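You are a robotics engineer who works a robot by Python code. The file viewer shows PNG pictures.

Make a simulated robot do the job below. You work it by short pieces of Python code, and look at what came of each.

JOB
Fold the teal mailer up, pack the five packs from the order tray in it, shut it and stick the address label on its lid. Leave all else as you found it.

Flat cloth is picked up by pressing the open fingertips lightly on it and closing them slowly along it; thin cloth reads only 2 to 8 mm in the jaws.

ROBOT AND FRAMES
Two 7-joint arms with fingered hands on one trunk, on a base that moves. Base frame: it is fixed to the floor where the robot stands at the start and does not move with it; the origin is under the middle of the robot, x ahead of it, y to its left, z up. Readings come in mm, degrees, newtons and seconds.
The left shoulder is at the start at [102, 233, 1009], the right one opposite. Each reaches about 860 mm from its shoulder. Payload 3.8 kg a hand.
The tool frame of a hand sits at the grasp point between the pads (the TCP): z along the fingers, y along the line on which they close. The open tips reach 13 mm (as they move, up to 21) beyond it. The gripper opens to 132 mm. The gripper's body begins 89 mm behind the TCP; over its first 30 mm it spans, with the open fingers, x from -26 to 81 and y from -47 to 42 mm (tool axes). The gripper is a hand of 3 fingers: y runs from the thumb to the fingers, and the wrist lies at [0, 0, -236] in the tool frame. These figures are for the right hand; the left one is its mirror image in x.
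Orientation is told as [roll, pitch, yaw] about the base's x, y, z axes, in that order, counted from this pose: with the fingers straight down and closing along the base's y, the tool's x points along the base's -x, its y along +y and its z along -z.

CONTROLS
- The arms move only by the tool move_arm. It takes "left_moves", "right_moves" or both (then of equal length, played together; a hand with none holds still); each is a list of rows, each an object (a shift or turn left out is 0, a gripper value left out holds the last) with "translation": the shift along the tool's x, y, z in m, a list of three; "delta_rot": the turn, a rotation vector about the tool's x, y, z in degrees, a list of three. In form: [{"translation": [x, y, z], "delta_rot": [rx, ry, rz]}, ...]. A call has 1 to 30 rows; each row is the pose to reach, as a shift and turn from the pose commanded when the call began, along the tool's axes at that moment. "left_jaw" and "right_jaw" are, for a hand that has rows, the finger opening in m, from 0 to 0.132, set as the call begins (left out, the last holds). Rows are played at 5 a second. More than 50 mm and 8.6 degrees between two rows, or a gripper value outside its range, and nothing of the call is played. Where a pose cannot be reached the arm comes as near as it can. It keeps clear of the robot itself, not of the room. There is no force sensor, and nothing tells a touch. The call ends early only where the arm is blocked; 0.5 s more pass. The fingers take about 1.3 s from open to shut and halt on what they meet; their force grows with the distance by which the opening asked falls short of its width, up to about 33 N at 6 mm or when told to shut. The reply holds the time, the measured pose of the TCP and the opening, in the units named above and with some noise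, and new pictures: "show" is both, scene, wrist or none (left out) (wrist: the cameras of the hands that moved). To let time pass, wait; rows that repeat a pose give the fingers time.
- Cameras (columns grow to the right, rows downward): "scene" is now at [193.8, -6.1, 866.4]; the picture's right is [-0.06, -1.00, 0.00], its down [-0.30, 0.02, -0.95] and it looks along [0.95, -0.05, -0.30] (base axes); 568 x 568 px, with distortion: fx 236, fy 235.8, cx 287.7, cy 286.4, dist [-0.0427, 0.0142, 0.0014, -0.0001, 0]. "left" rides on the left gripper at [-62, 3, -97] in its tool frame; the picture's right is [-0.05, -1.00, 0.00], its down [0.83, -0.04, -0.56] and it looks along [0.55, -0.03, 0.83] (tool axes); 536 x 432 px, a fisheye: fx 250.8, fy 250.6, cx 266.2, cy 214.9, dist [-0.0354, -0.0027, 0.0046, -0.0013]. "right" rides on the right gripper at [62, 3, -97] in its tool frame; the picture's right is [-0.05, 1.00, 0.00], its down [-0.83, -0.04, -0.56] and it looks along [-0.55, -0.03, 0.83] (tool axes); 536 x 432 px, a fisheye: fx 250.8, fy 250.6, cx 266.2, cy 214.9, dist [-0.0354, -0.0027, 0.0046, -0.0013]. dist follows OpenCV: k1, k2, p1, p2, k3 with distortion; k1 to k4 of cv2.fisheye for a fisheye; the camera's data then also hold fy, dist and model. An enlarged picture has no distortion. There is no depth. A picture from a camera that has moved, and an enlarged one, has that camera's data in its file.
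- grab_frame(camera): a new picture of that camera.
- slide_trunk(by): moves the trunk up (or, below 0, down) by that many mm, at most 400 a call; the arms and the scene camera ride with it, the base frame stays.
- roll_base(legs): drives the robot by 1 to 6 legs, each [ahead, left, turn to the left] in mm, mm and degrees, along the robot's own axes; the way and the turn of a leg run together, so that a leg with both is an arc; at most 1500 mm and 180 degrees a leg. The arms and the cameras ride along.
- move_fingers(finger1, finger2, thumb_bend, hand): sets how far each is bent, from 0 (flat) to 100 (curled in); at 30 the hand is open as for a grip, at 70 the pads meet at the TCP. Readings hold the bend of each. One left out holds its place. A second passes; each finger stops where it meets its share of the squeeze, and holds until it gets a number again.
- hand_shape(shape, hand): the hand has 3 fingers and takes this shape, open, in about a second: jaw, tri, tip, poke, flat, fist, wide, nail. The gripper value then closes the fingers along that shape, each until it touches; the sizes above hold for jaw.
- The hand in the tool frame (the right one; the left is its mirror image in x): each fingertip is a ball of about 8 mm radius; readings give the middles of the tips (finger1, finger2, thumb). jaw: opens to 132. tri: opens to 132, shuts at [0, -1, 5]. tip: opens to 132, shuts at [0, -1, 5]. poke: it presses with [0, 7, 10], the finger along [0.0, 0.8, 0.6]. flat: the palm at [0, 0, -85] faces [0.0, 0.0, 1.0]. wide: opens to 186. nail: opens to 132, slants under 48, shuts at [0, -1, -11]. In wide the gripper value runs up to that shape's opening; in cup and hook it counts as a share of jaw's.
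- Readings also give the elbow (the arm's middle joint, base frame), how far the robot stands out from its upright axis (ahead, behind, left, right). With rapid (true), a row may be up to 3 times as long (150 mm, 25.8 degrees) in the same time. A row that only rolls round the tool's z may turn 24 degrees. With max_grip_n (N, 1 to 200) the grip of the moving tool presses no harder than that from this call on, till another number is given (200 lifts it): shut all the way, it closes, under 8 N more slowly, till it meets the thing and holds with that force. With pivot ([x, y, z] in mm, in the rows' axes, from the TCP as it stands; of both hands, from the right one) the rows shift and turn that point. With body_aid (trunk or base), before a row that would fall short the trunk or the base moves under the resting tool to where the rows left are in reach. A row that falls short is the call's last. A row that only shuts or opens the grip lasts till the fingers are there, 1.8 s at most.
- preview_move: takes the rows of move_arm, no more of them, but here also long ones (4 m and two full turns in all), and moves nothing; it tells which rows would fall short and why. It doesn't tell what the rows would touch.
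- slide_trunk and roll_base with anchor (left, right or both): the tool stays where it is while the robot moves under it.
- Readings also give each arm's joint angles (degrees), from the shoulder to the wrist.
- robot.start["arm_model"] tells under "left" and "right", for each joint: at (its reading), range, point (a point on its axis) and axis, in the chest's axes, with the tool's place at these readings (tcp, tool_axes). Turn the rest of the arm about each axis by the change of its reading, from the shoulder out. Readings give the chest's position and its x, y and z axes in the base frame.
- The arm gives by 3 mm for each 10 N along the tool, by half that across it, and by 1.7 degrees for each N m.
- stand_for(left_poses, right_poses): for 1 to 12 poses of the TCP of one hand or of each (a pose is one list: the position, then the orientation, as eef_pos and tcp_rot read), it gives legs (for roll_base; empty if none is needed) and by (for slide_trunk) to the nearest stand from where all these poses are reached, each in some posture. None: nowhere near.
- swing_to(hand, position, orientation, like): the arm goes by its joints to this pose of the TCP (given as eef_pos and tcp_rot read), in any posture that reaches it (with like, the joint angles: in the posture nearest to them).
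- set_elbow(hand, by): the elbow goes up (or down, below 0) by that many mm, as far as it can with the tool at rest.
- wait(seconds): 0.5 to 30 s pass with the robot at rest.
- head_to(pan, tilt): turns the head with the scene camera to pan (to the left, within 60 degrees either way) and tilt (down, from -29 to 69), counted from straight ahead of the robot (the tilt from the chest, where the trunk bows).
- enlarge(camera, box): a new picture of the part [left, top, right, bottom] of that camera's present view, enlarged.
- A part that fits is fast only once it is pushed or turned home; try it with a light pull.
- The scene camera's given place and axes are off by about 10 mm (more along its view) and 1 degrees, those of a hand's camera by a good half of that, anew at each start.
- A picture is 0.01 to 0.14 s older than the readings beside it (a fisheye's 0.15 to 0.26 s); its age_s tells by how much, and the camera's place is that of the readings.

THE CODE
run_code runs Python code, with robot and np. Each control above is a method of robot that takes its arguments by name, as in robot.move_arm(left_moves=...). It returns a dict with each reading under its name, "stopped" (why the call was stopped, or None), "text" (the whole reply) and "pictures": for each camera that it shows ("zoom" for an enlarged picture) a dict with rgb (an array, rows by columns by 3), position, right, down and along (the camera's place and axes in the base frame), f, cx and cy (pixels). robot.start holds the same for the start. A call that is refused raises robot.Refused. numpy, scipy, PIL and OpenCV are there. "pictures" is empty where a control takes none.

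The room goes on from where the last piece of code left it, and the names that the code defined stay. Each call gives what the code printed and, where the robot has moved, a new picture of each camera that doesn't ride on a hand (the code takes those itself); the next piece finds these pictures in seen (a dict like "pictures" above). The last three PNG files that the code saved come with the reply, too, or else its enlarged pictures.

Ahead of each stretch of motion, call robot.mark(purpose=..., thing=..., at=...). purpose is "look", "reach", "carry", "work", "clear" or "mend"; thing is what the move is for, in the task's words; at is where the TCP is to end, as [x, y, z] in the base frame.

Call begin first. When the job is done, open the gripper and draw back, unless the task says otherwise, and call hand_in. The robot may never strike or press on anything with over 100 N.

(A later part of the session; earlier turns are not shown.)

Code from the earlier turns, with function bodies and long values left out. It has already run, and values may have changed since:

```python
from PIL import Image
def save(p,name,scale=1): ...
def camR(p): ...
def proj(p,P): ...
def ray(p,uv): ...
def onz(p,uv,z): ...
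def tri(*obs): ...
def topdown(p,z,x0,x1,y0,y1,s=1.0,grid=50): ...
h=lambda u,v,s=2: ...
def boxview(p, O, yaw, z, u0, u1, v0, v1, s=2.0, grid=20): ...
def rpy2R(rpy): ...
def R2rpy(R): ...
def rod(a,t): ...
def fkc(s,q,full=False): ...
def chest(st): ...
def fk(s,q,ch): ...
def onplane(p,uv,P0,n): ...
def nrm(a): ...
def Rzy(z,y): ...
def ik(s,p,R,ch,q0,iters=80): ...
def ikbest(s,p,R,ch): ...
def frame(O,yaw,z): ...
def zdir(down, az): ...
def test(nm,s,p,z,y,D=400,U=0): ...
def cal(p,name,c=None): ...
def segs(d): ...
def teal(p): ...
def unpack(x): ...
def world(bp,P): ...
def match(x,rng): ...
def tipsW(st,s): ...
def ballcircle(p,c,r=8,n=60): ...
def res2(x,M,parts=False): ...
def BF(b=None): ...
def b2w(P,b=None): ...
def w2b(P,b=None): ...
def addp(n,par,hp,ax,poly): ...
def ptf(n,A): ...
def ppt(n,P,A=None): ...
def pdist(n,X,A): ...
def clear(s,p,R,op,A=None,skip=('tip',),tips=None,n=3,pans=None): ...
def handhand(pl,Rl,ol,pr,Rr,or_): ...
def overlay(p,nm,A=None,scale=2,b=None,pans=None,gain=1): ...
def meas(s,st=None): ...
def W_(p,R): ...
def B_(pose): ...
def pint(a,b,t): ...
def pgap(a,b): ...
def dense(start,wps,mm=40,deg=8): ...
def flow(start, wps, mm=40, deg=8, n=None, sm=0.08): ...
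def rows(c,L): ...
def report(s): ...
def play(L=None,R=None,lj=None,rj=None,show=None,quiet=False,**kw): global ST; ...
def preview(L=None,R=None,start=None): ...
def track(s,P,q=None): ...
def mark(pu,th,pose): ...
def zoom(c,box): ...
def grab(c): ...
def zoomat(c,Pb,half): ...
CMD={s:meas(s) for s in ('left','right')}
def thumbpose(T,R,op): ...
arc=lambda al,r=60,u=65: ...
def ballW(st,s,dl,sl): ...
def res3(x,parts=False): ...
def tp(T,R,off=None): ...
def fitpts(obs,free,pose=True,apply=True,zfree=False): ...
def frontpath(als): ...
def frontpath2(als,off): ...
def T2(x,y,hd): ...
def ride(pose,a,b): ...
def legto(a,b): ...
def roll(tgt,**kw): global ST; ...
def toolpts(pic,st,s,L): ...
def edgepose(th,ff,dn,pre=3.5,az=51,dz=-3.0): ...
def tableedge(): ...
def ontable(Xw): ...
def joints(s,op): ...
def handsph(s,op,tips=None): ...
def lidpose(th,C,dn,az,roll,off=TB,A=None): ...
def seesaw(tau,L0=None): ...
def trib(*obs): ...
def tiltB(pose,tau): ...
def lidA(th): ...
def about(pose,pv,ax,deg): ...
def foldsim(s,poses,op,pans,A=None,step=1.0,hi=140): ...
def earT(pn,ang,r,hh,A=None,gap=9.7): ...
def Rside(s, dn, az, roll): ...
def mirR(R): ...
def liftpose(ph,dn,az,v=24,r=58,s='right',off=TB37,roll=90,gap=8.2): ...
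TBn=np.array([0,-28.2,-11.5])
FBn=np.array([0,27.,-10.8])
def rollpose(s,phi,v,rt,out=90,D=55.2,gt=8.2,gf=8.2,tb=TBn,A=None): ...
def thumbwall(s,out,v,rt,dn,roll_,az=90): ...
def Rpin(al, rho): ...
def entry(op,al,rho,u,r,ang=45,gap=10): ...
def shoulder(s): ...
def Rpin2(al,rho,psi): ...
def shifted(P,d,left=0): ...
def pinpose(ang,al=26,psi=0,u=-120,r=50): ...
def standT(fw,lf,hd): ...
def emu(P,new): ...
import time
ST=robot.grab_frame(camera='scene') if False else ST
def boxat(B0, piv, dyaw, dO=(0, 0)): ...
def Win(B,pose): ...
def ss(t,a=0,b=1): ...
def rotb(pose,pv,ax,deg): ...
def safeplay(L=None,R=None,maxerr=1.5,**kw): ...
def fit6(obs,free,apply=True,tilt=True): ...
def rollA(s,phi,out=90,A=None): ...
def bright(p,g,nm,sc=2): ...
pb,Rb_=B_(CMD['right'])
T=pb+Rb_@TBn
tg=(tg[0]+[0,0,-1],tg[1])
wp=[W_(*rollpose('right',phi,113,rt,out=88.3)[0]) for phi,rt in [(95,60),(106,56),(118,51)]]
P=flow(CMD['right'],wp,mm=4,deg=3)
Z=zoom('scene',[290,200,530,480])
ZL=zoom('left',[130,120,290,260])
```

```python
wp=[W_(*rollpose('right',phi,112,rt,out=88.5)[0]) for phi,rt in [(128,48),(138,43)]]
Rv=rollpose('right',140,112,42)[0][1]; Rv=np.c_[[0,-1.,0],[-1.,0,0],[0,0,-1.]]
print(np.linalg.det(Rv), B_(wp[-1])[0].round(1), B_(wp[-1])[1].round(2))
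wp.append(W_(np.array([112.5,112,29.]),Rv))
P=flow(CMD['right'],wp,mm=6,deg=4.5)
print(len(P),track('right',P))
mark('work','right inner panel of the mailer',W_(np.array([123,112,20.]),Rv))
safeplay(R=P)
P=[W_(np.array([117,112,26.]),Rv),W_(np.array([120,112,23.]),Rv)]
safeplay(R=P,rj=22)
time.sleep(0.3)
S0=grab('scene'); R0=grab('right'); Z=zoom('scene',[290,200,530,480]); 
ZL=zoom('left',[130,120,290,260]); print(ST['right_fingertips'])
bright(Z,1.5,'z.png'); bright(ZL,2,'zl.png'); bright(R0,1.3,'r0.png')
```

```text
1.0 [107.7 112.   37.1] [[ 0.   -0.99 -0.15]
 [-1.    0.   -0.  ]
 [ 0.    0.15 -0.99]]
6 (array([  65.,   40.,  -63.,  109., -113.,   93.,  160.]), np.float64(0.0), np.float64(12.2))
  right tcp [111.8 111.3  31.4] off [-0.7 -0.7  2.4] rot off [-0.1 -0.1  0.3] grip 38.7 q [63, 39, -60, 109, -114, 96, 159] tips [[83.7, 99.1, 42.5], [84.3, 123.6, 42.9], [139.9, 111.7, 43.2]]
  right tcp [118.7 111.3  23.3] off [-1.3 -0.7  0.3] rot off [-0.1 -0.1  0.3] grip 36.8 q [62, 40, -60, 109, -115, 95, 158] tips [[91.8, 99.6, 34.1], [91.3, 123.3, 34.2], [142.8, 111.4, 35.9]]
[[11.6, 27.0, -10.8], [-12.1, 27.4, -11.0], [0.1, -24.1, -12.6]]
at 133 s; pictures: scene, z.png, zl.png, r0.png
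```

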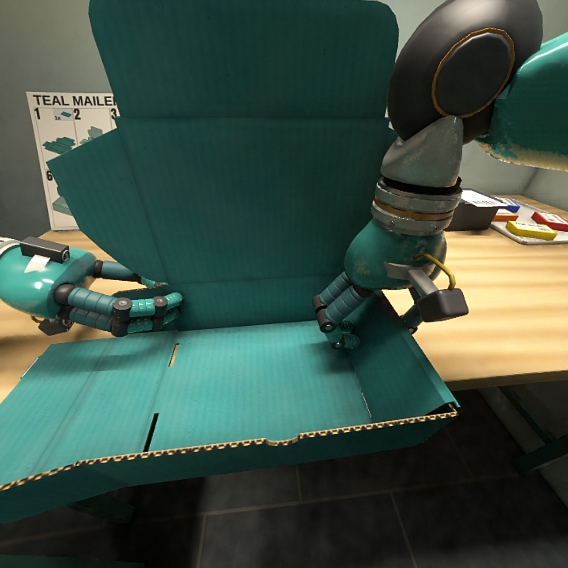

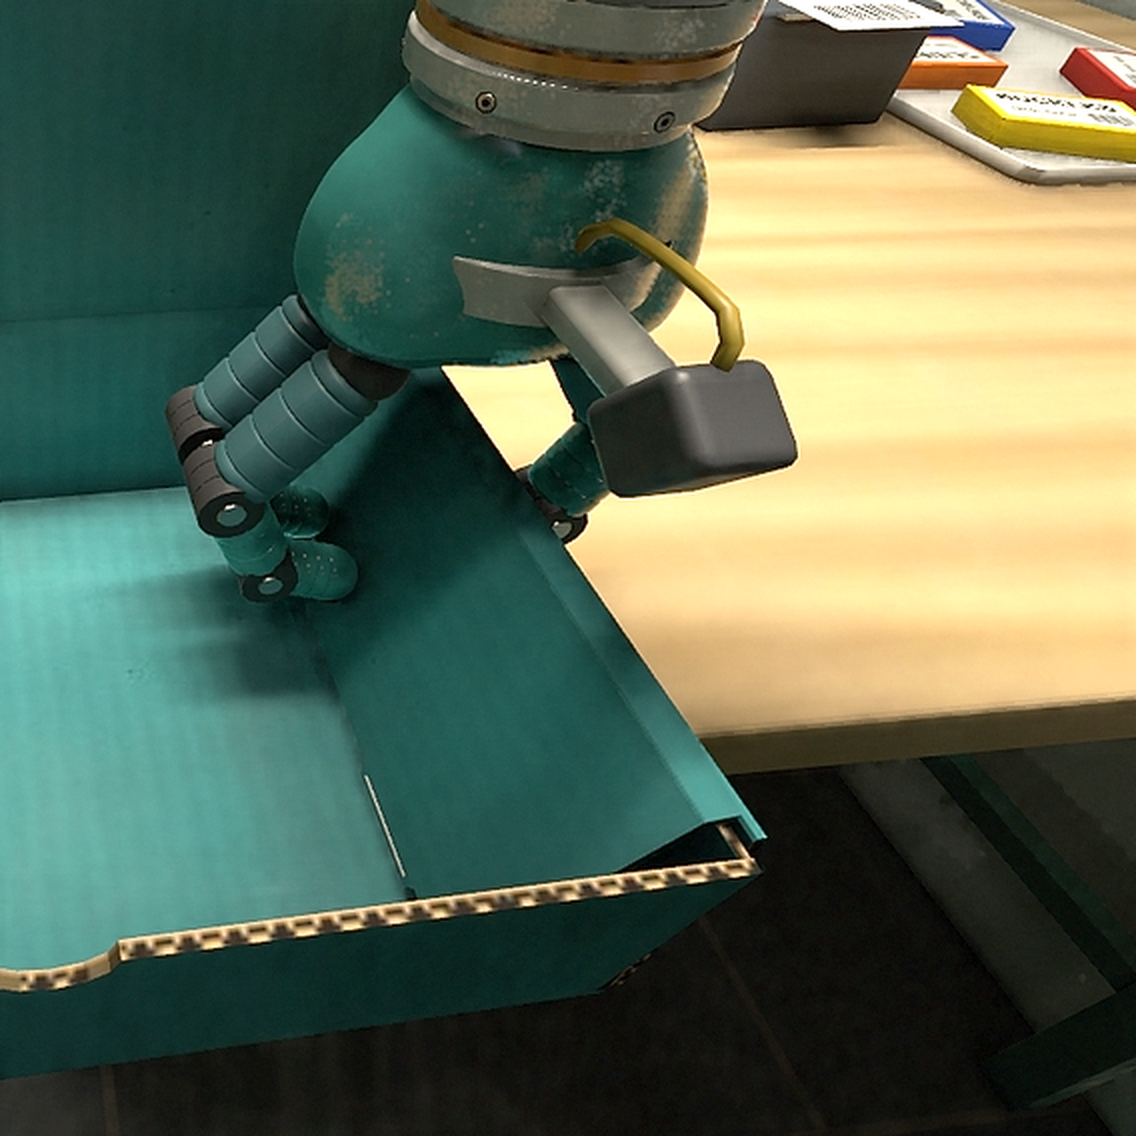

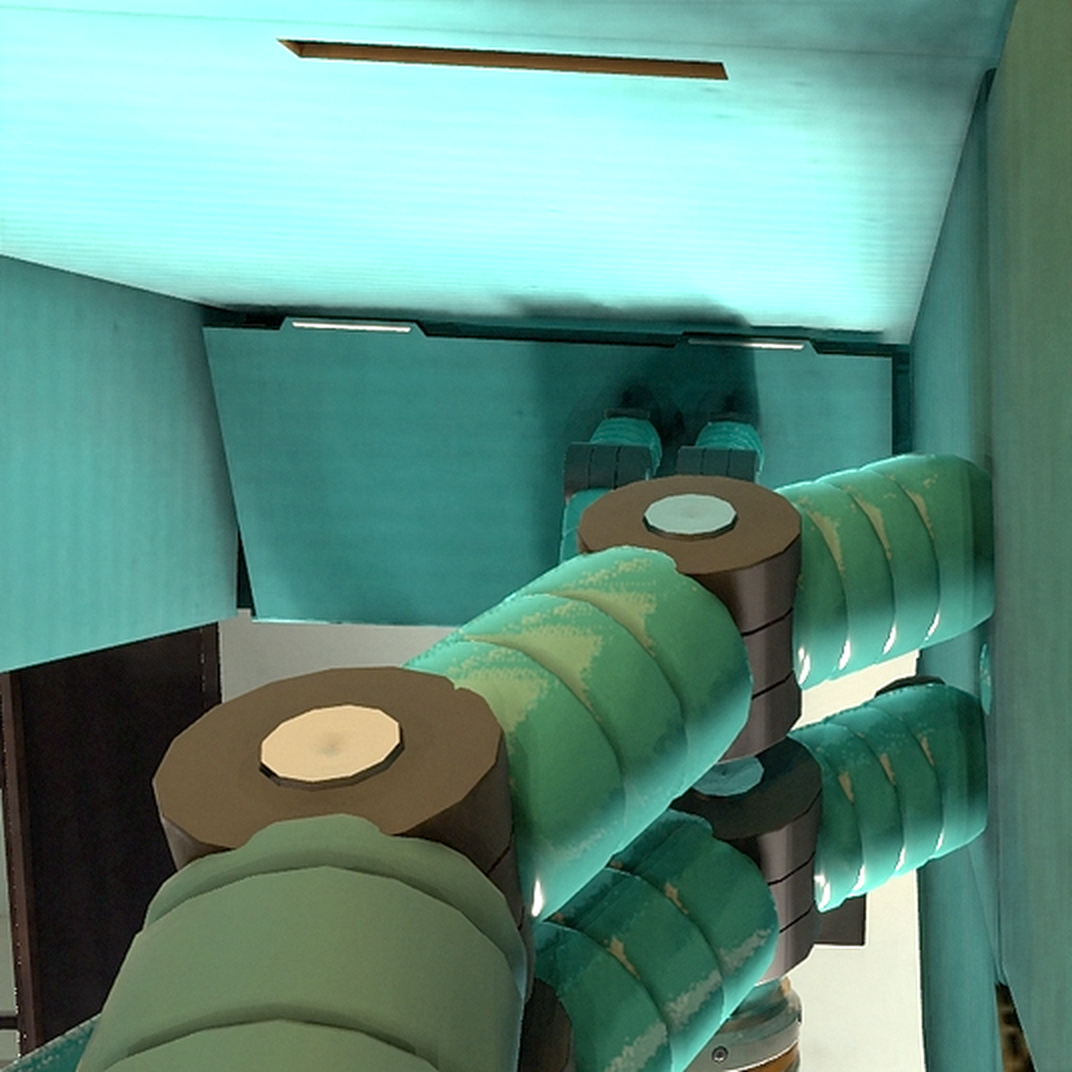

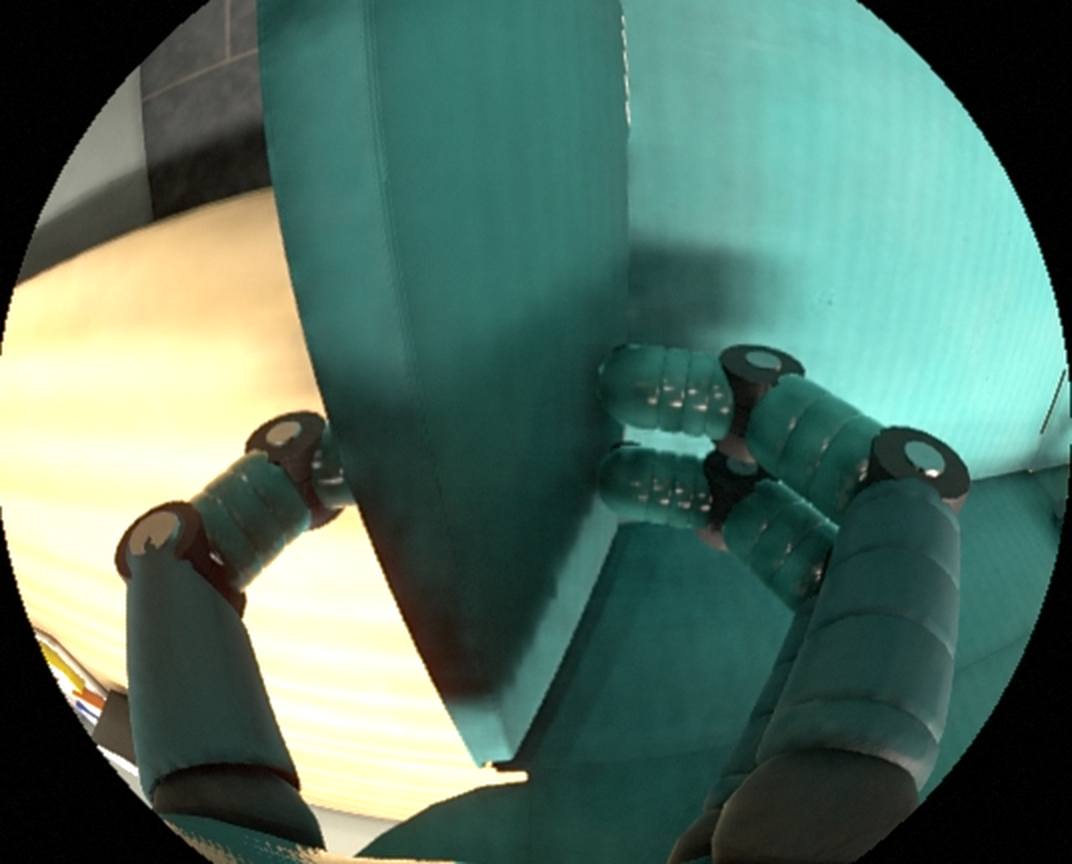

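```python
r_=robot.grab_frame(camera='right'); print({k:r_[k] for k in r_ if k not in('pictures','text')}); print(r_['text'][:600]); print(ST['text'])
R0=r_['pictures']['right']; bright(R0,1.3,'r0.png')
```

```text
{'stopped': None, 'taken': ''}
taken
t: 131.2
left_eef_pos: [677.8, 276.5, 851.0]
left_tcp_rot: [-0.9, 66.1, 71.9]
left_grip_width: 0.1
left_shape: jaw
left_bend: [71.0, 71.0, 70.0]
left_fingertips: [[-11.4, 5.9, 3.3], [11.7, 4.6, 5.2], [0.1, -8.4, 3.2]]
left_joint angles: [28.2, 62.7, -40.1, 100.8, -50.5, 43.8, 5.7]
left_elbow: [581.2, 725.0, 1032.0]
right_eef_pos: [550.4, 73.3, 819.7]
right_tcp_rot: [-0.1, 0.1, -18.3]
right_grip_width: 36.8
right_shape: nail
right_bend: [63.0, 63.0, 50.0]
right_fingertips: [[11.6, 27.0, -10.8], [-12.1, 27.4, -11.0], [0.1, -24.1, -12.6]]
right_joint angles: [61.8, 39.6, -60.5, 109.1, -115.1, 95.1, 158.0]
right_elbow: [340.7, -136.4, 1046.7]
right joints allow a turn about the tool's z of: [20.0, -340.0]
trunk travel left (down, up): [-474.0, 7.0]
robot x, y, heading: [239.6, 326.7, -26.0]
stands out: [460.0, 280.0, 585.0, 439.0]
chest position: [233.0, 331.9, 1178.6]
chest axes: [[0.8869, -0.4348, -0.1558], [0.4402, 0.8979, -0.0001], [0.1399, -0.0685, 0.9878]]
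head pan, tilt: [0.1, 38.0]
at 134 s; pictures: r0.png
```

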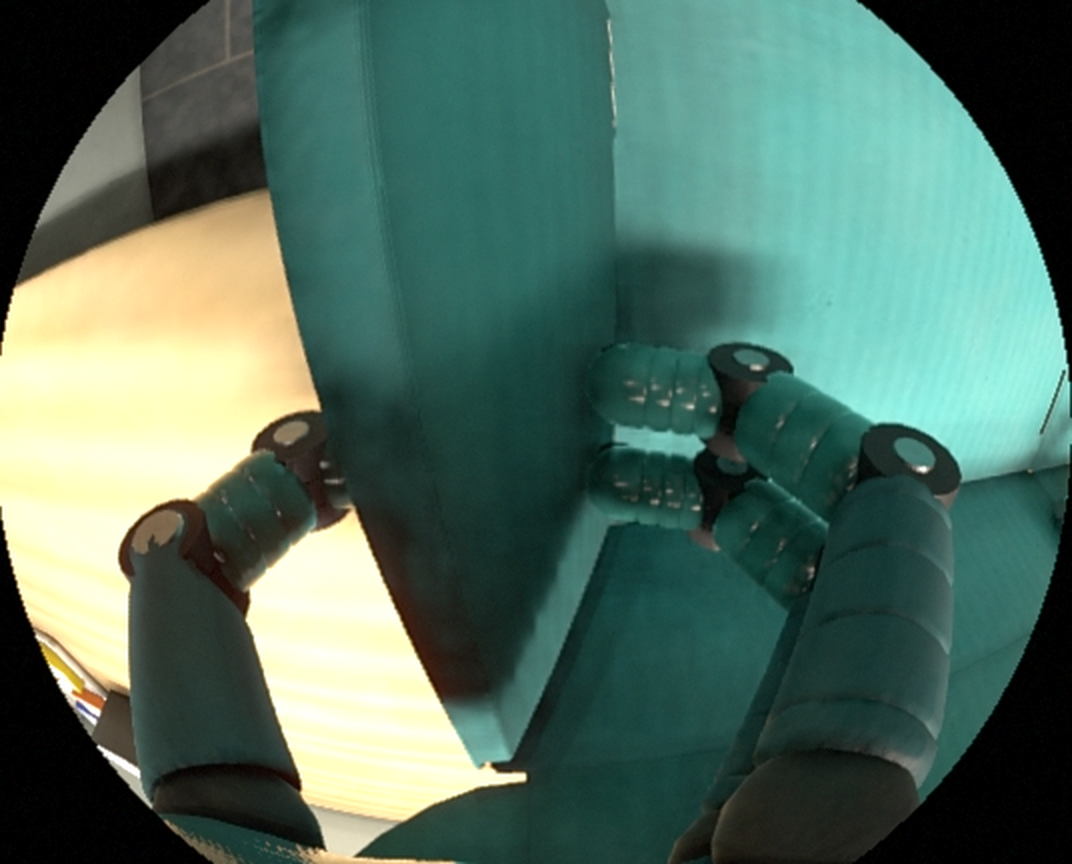

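```python
P=[W_(np.array([123.5,112,21.]),Rv),W_(np.array([125,112,20.]),Rv),W_(np.array([125,112,20.]),Rv),W_(np.array([125,112,20.]),Rv)]
mark('work','right inner panel of the mailer',P[-1])
safeplay(R=P,rj=0,max_grip_n=200)
print(ST['right_fingertips'],ST['right_bend'])
time.sleep(0.5)
S0=grab('scene'); R0=grab('right'); Z=zoom('scene',[290,200,530,480]); 
ZL=zoom('left',[130,120,290,260])
bright(Z,1.5,'z.png'); bright(ZL,2,'zl.png'); bright(R0,1.3,'r0.png')
```

```text
right tcp [121.4 111.8  22.6] off [-3.6 -0.2  2.6] rot off [-0.   0.2  0.3] grip 23.7 q [61, 40, -60, 109, -115, 95, 158] tips [[100.8, 100.1, 34.3], [100.7, 123.8, 33.4], [138.8, 111.5, 34.8]]
[[11.6, 20.7, -11.6], [-12.1, 20.7, -10.7], [0.4, -17.3, -12.3]] [68.0, 68.0, 55.0]
at 136 s; pictures: scene, z.png, zl.png, r0.png
```

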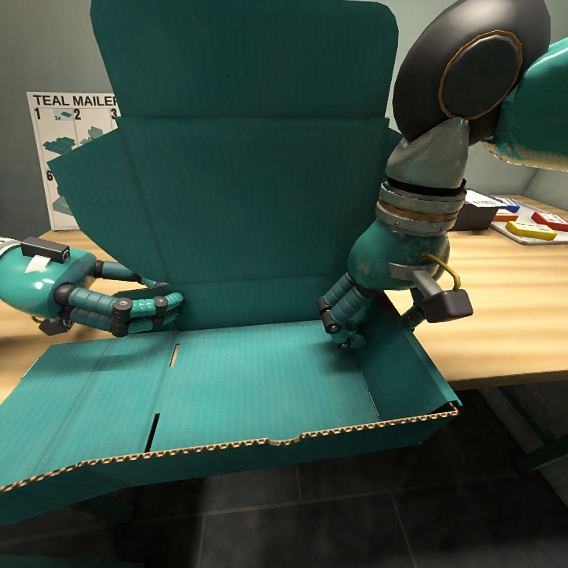

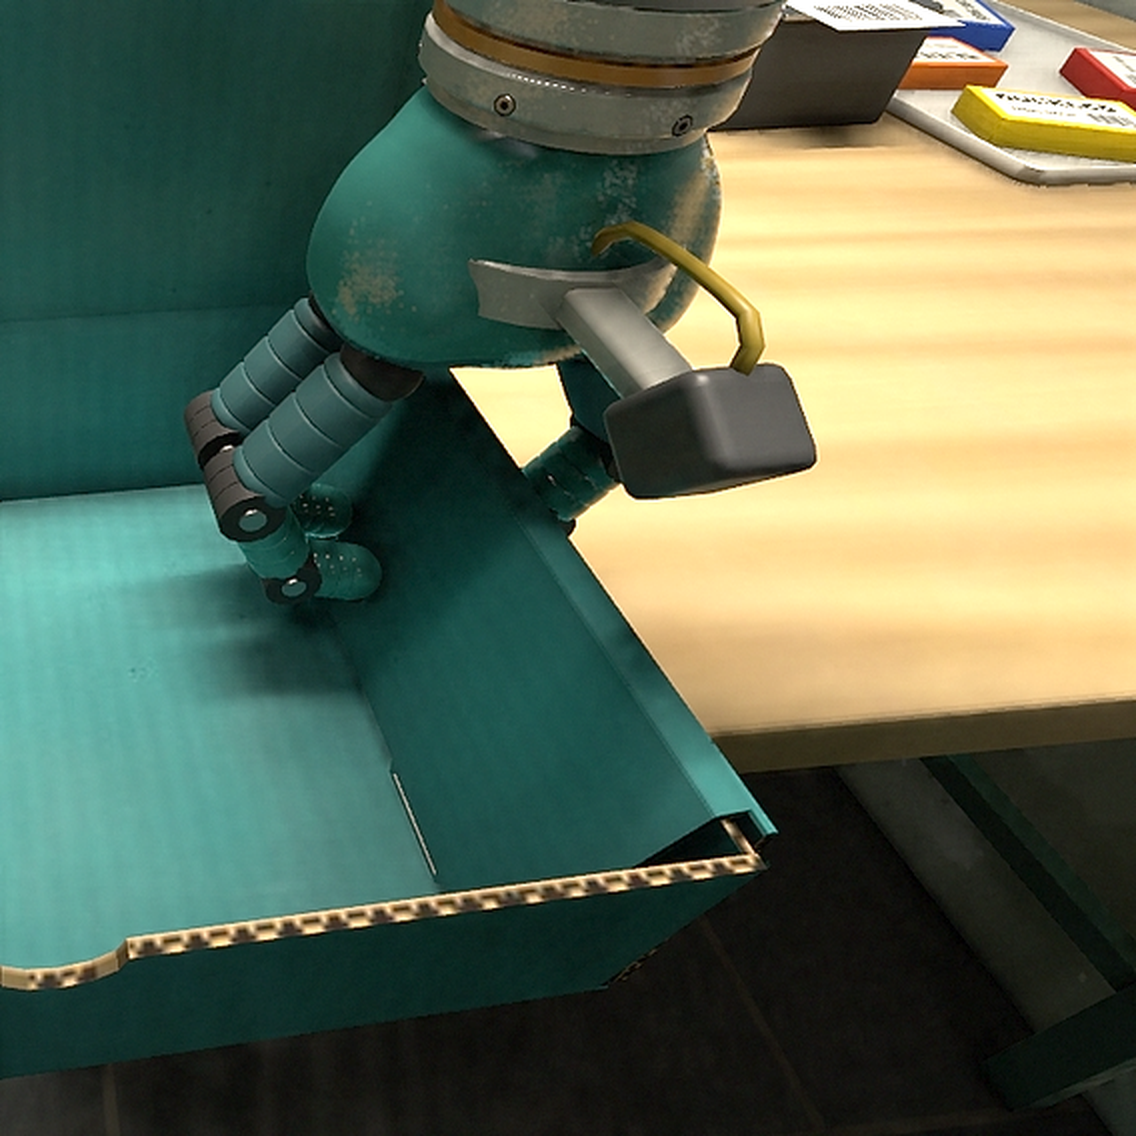

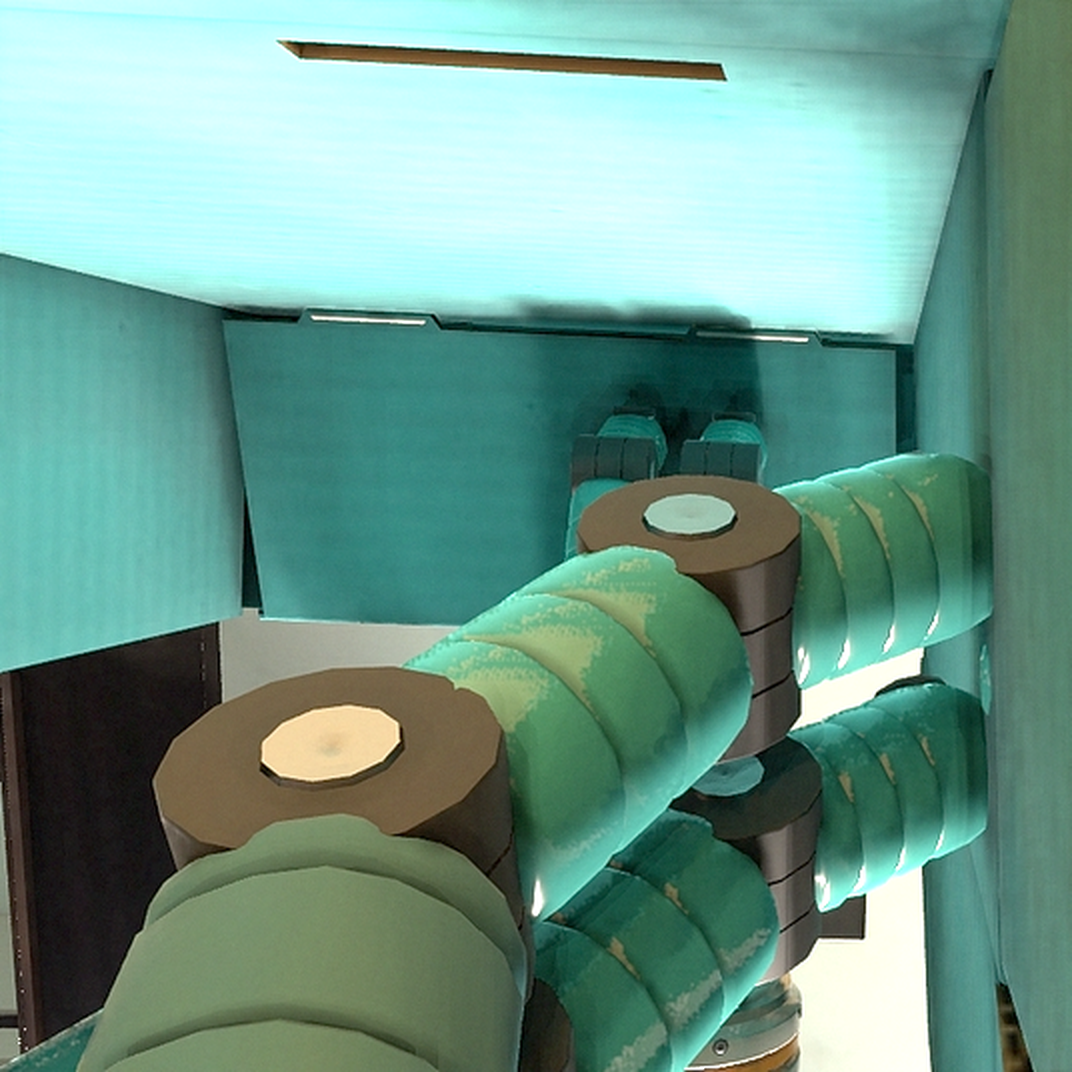

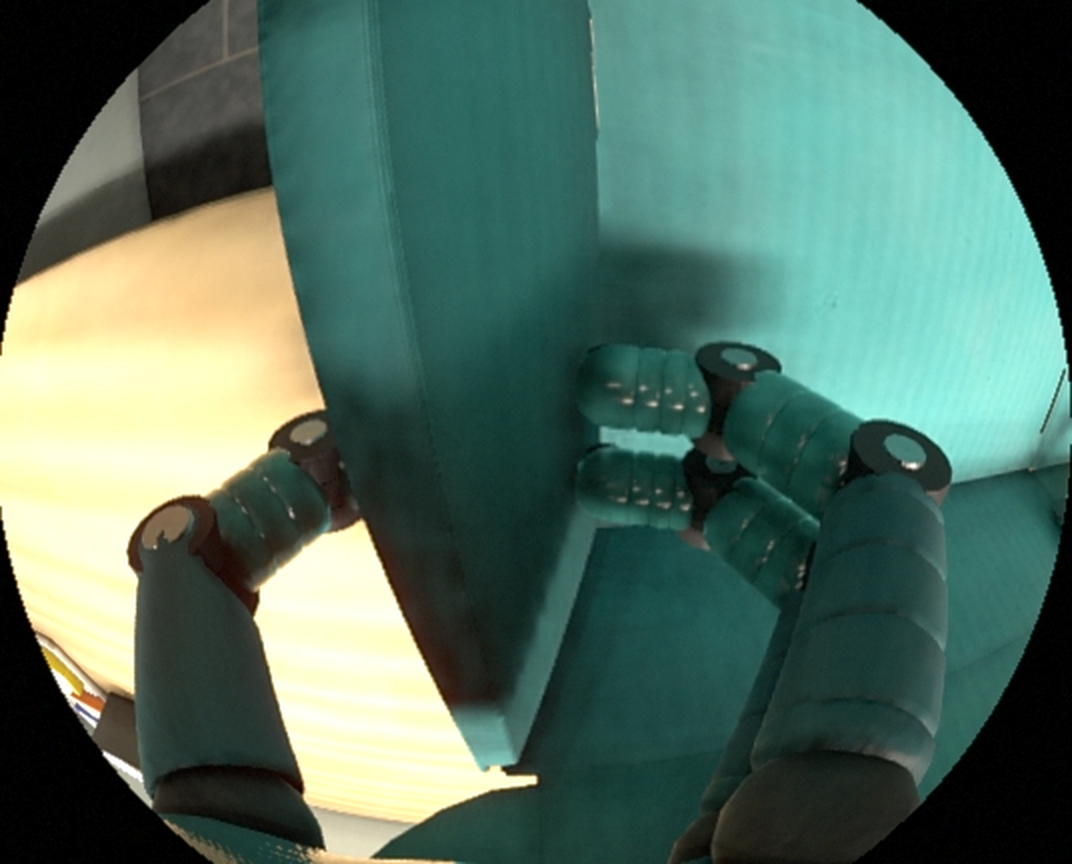

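```python
ST=robot.wait(seconds=1.0); report('right'); print(ST['right_fingertips'],ST['right_bend']); report('left')
S0=grab('scene'); R0=grab('right'); Z=zoom('scene',[290,200,530,480]); 
ZL=zoom('left',[130,120,290,260])
bright(Z,1.5,'z.png'); bright(ZL,2,'zl.png'); bright(R0,1.3,'r0.png')
```

```text
right tcp [121.6 111.8  22.3] off [-3.4 -0.2  2.3] rot off [-0.   0.2  0.2] grip 22.9 q [61, 40, -60, 109, -115, 95, 158] tips [[101.0, 99.1, 33.2], [101.0, 123.7, 35.0], [139.2, 112.3, 36.7]]
[[12.6, 20.7, -10.8], [-12.0, 20.7, -12.6], [-0.5, -17.5, -14.5]] [68.0, 69.0, 55.0]
  left tcp [-115.1  166.5   55. ] off [-0.3 -0.3  2. ] rot off [-0.2 -0.1 -0. ] grip 0.1 q [28, 63, -40, 101, -50, 44, 6] tips [[-116.5, 160.7, 43.2], [-105.5, 162.1, 63.6], [-112.3, 175.0, 53.8]]
at 137 s; pictures: scene, z.png, zl.png, r0.png
```

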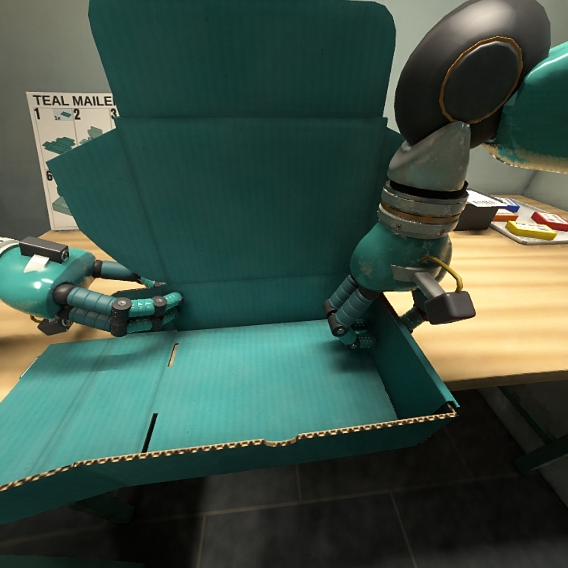

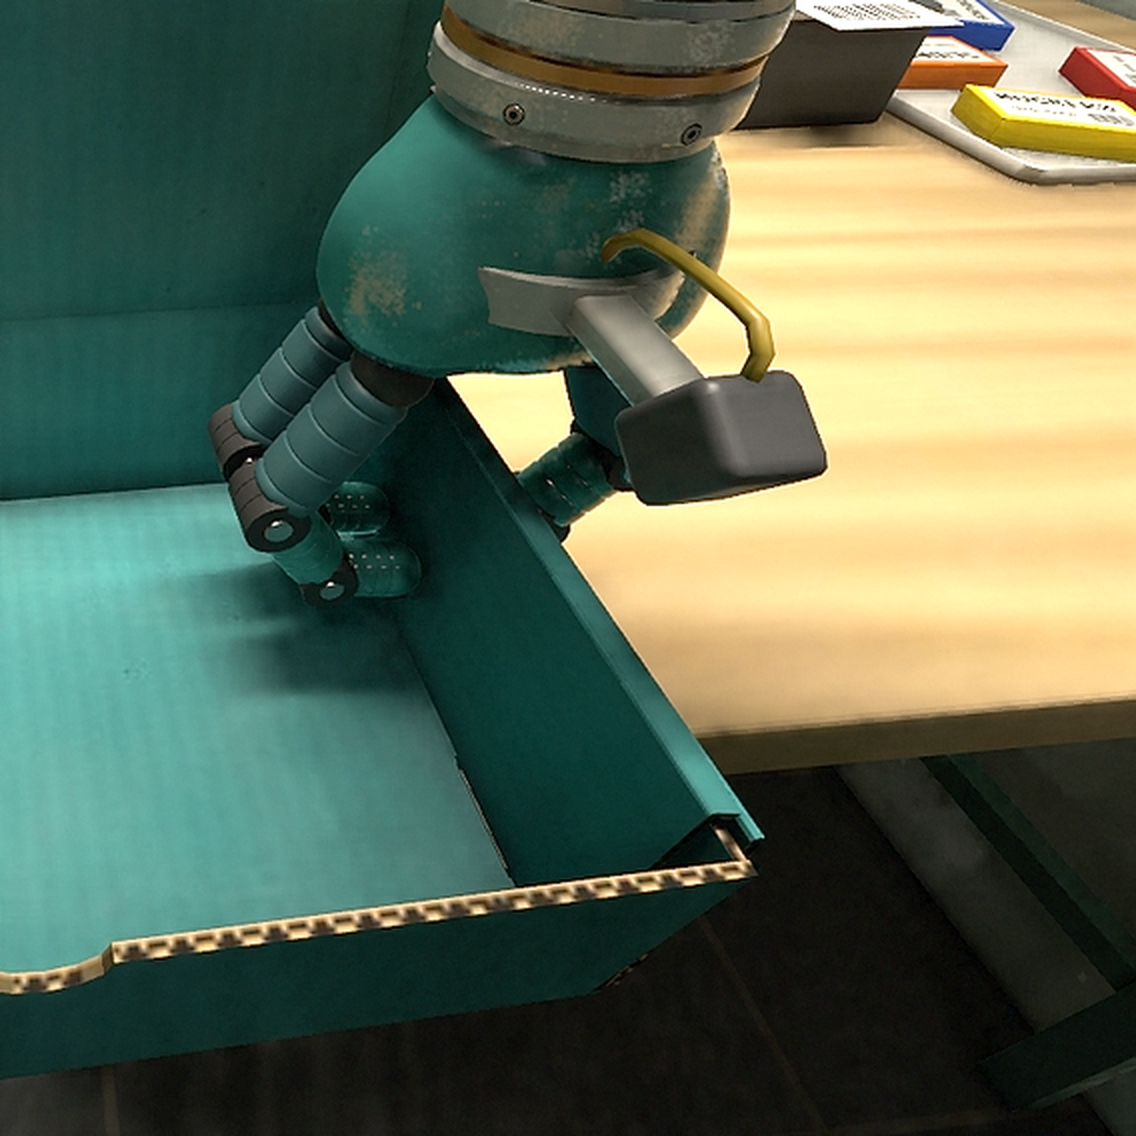

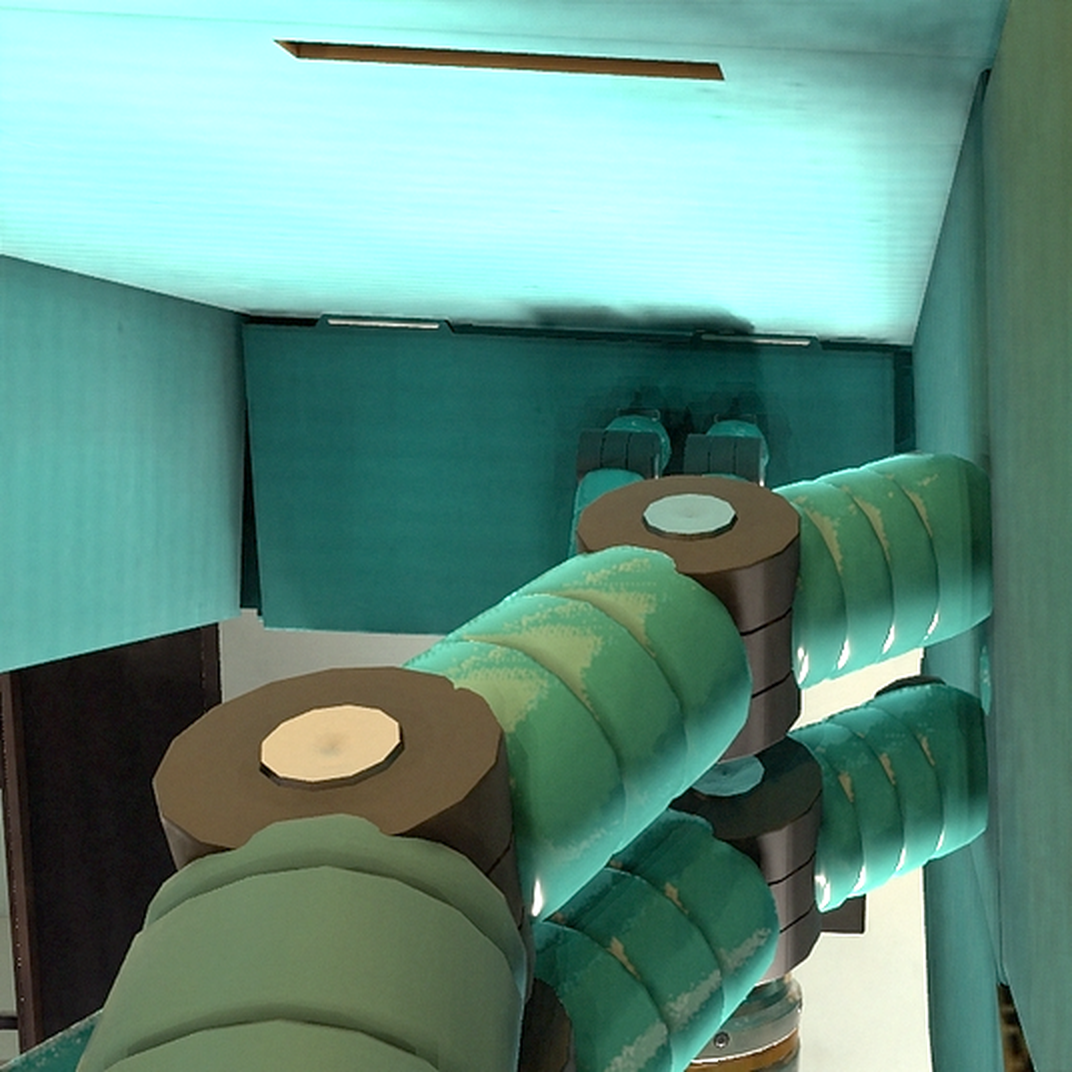

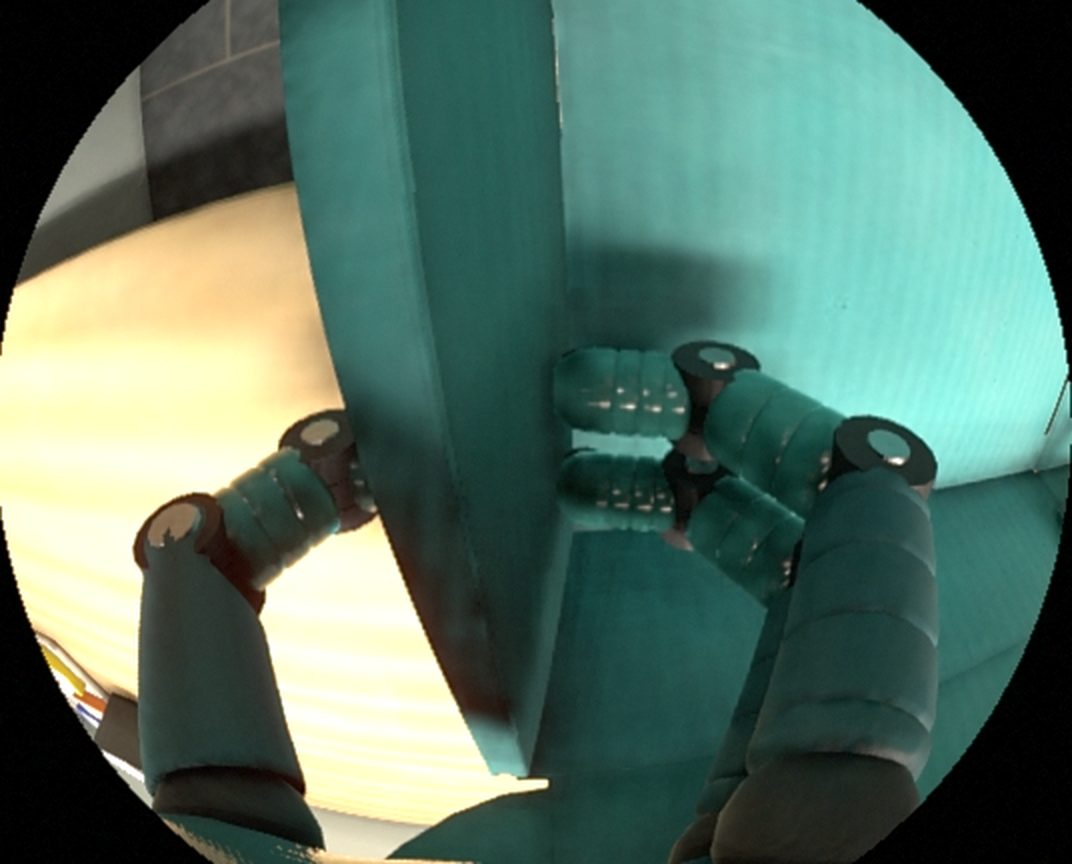

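```python
ST=robot.wait(seconds=0.5); report('right'); print(ST['right_fingertips'],ST['right_bend'])
Z=zoom('scene',[370,365,465,450]); ZL=zoom('left',[175,135,285,200]); ZR=zoom('right',[200,0,340,140])
bright(Z,1.8,'z.png'); bright(ZL,1.6,'zl.png'); bright(ZR,1.3,'zr.png')
```

```text
right tcp [126.  110.9  22. ] off [ 1.  -1.1  2. ] rot off [-0.1 -0.2  0.1] grip 8.5 q [61, 40, -60, 109, -115, 95, 158] tips [[114.2, 98.1, 34.6], [115.1, 122.6, 33.3], [135.9, 111.3, 36.1]]
[[12.8, 11.7, -12.6], [-11.7, 10.8, -11.4], [-0.4, -10.0, -14.1]] [73.0, 74.0, 91.0]
at 138 s; pictures: scene, z.png, zl.png, zr.png
```

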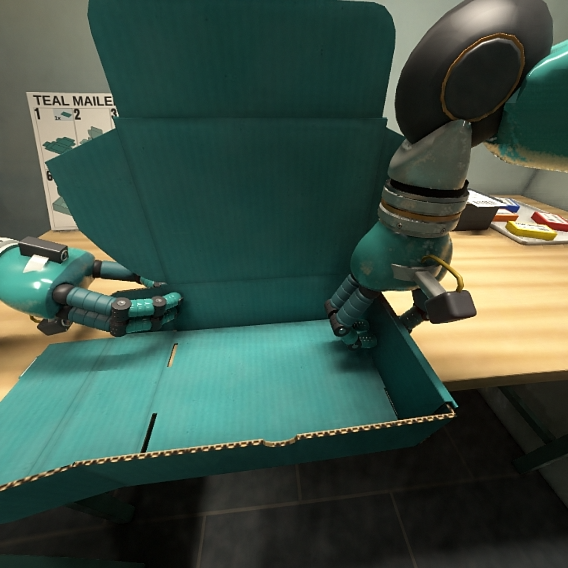

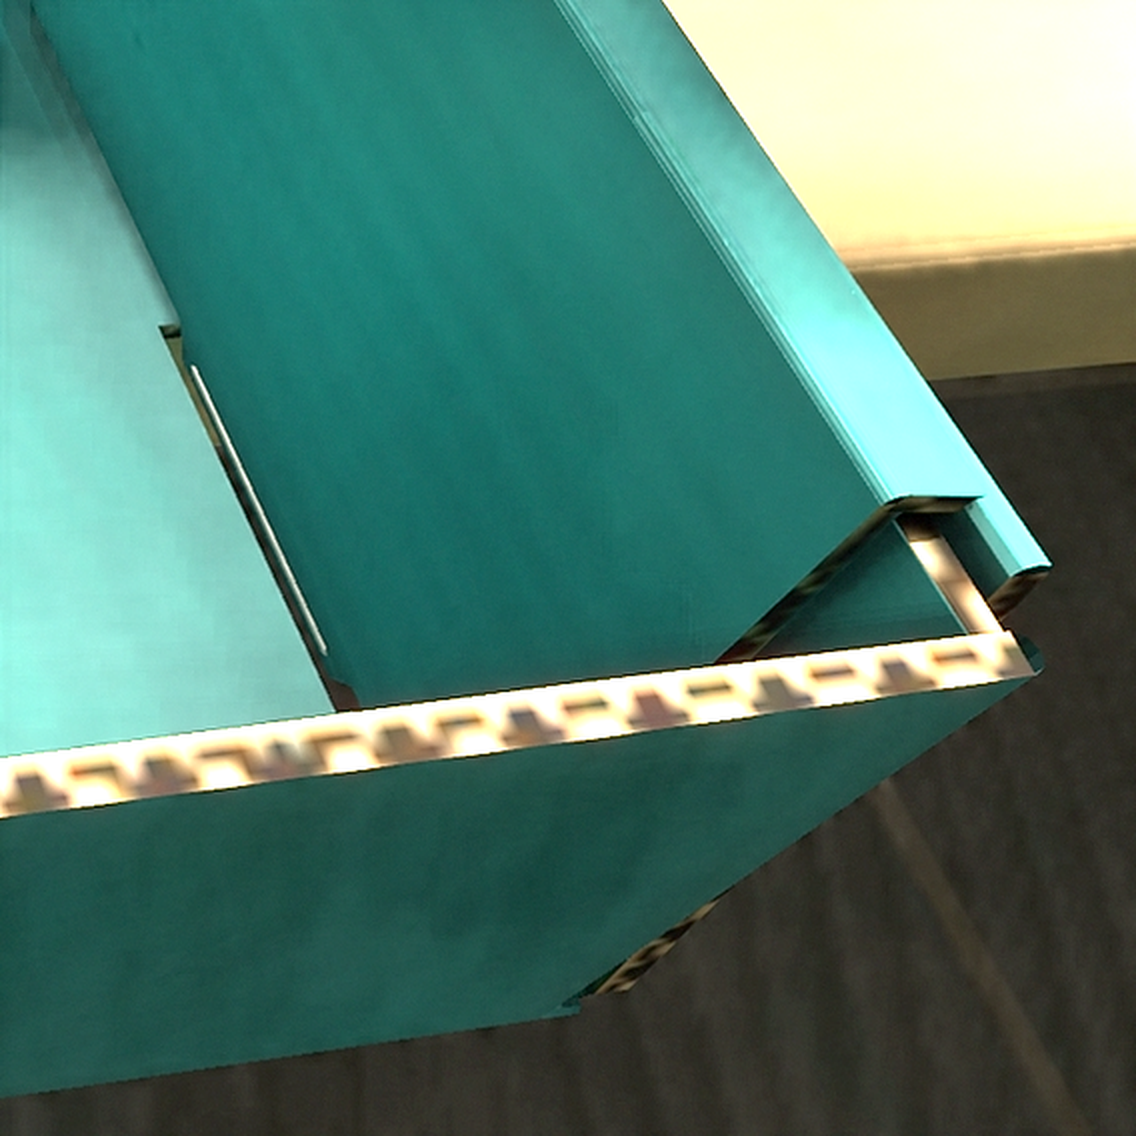

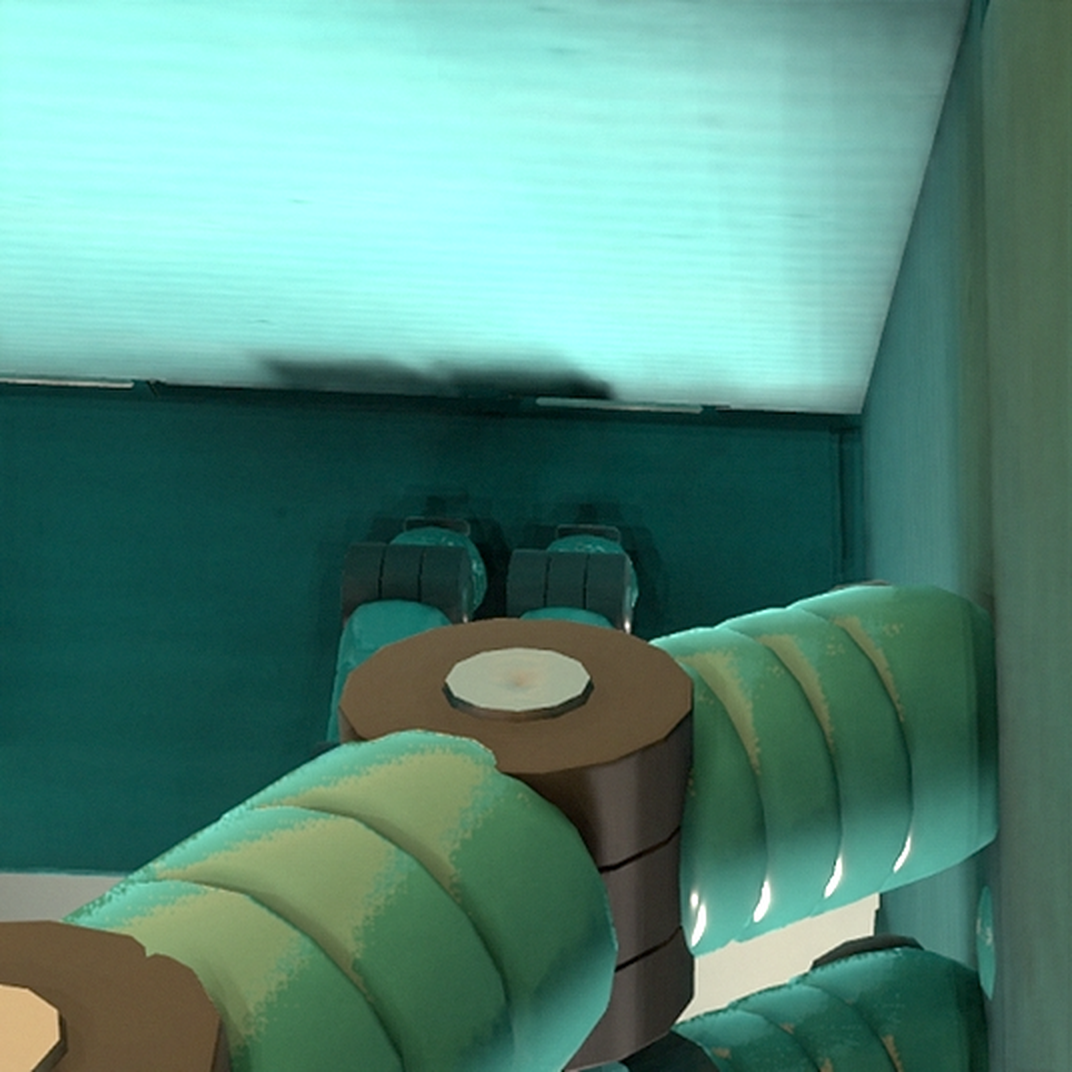

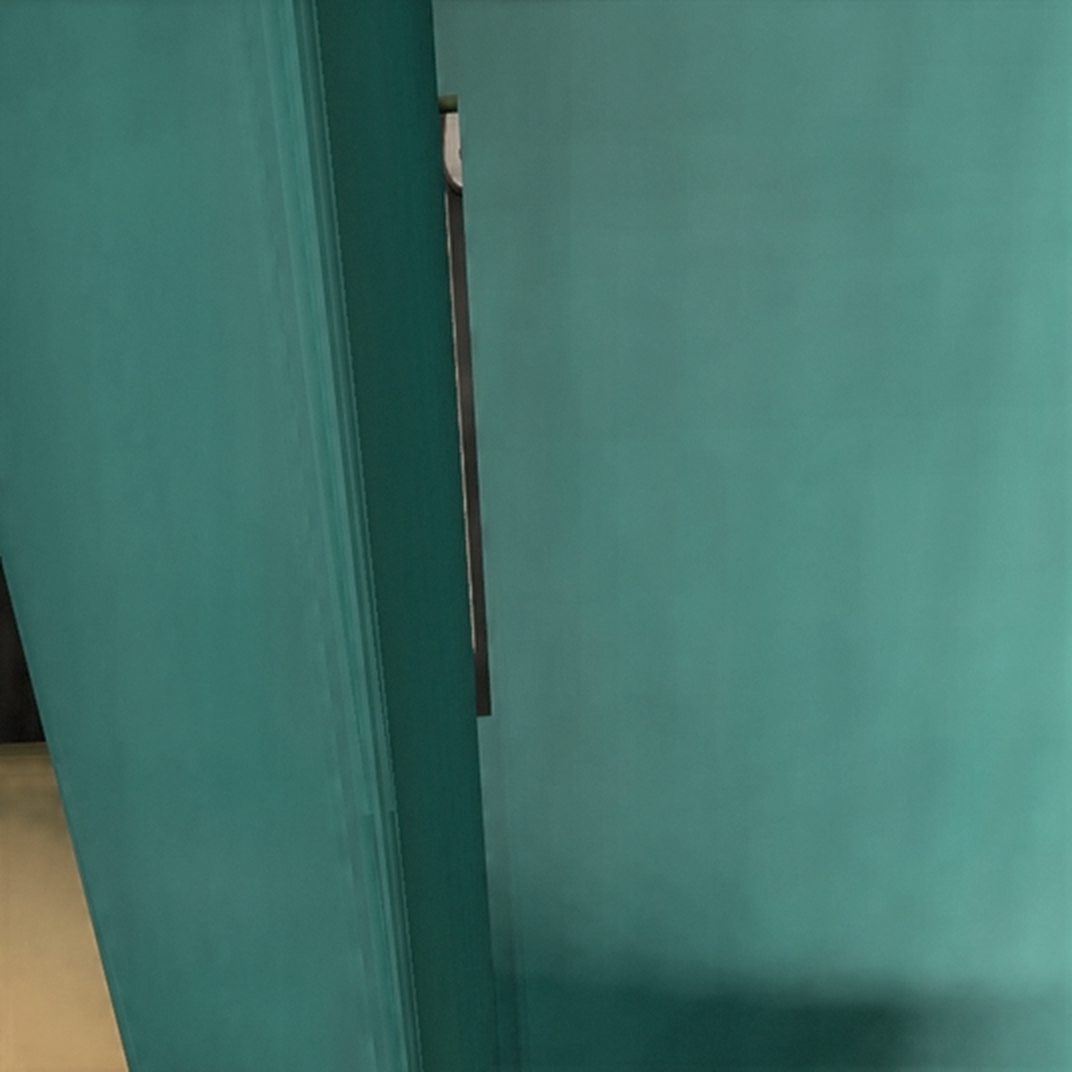

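```python
P=[W_(np.array([124.5,112,24.]),Rv)]
mark('clear','right side wall of the mailer',P[-1])
safeplay(R=P,rj=30)
print(ST['right_fingertips'],ST['right_bend'])
time.sleep(0.5)
Z=zoom('scene',[370,365,465,450]); ZL=zoom('left',[130,120,290,260]); R0=grab('right')
bright(Z,1.8,'z.png'); bright(ZL,1.8,'zl.png'); bright(R0,1.3,'r0.png')
```

```text
right tcp [124.4 109.9  23.7] off [-0.1 -2.1 -0.3] rot off [-0.1 -0.1  0.2] grip 12.4 q [62, 40, -60, 110, -115, 95, 158] tips [[110.2, 97.7, 35.3], [110.4, 122.2, 36.1], [138.5, 110.2, 36.9]]
[[12.2, 14.2, -11.6], [-12.3, 13.9, -12.4], [-0.2, -14.2, -13.2]] [72.0, 72.0, 90.0]
at 139 s; pictures: scene, z.png, zl.png, r0.png
```

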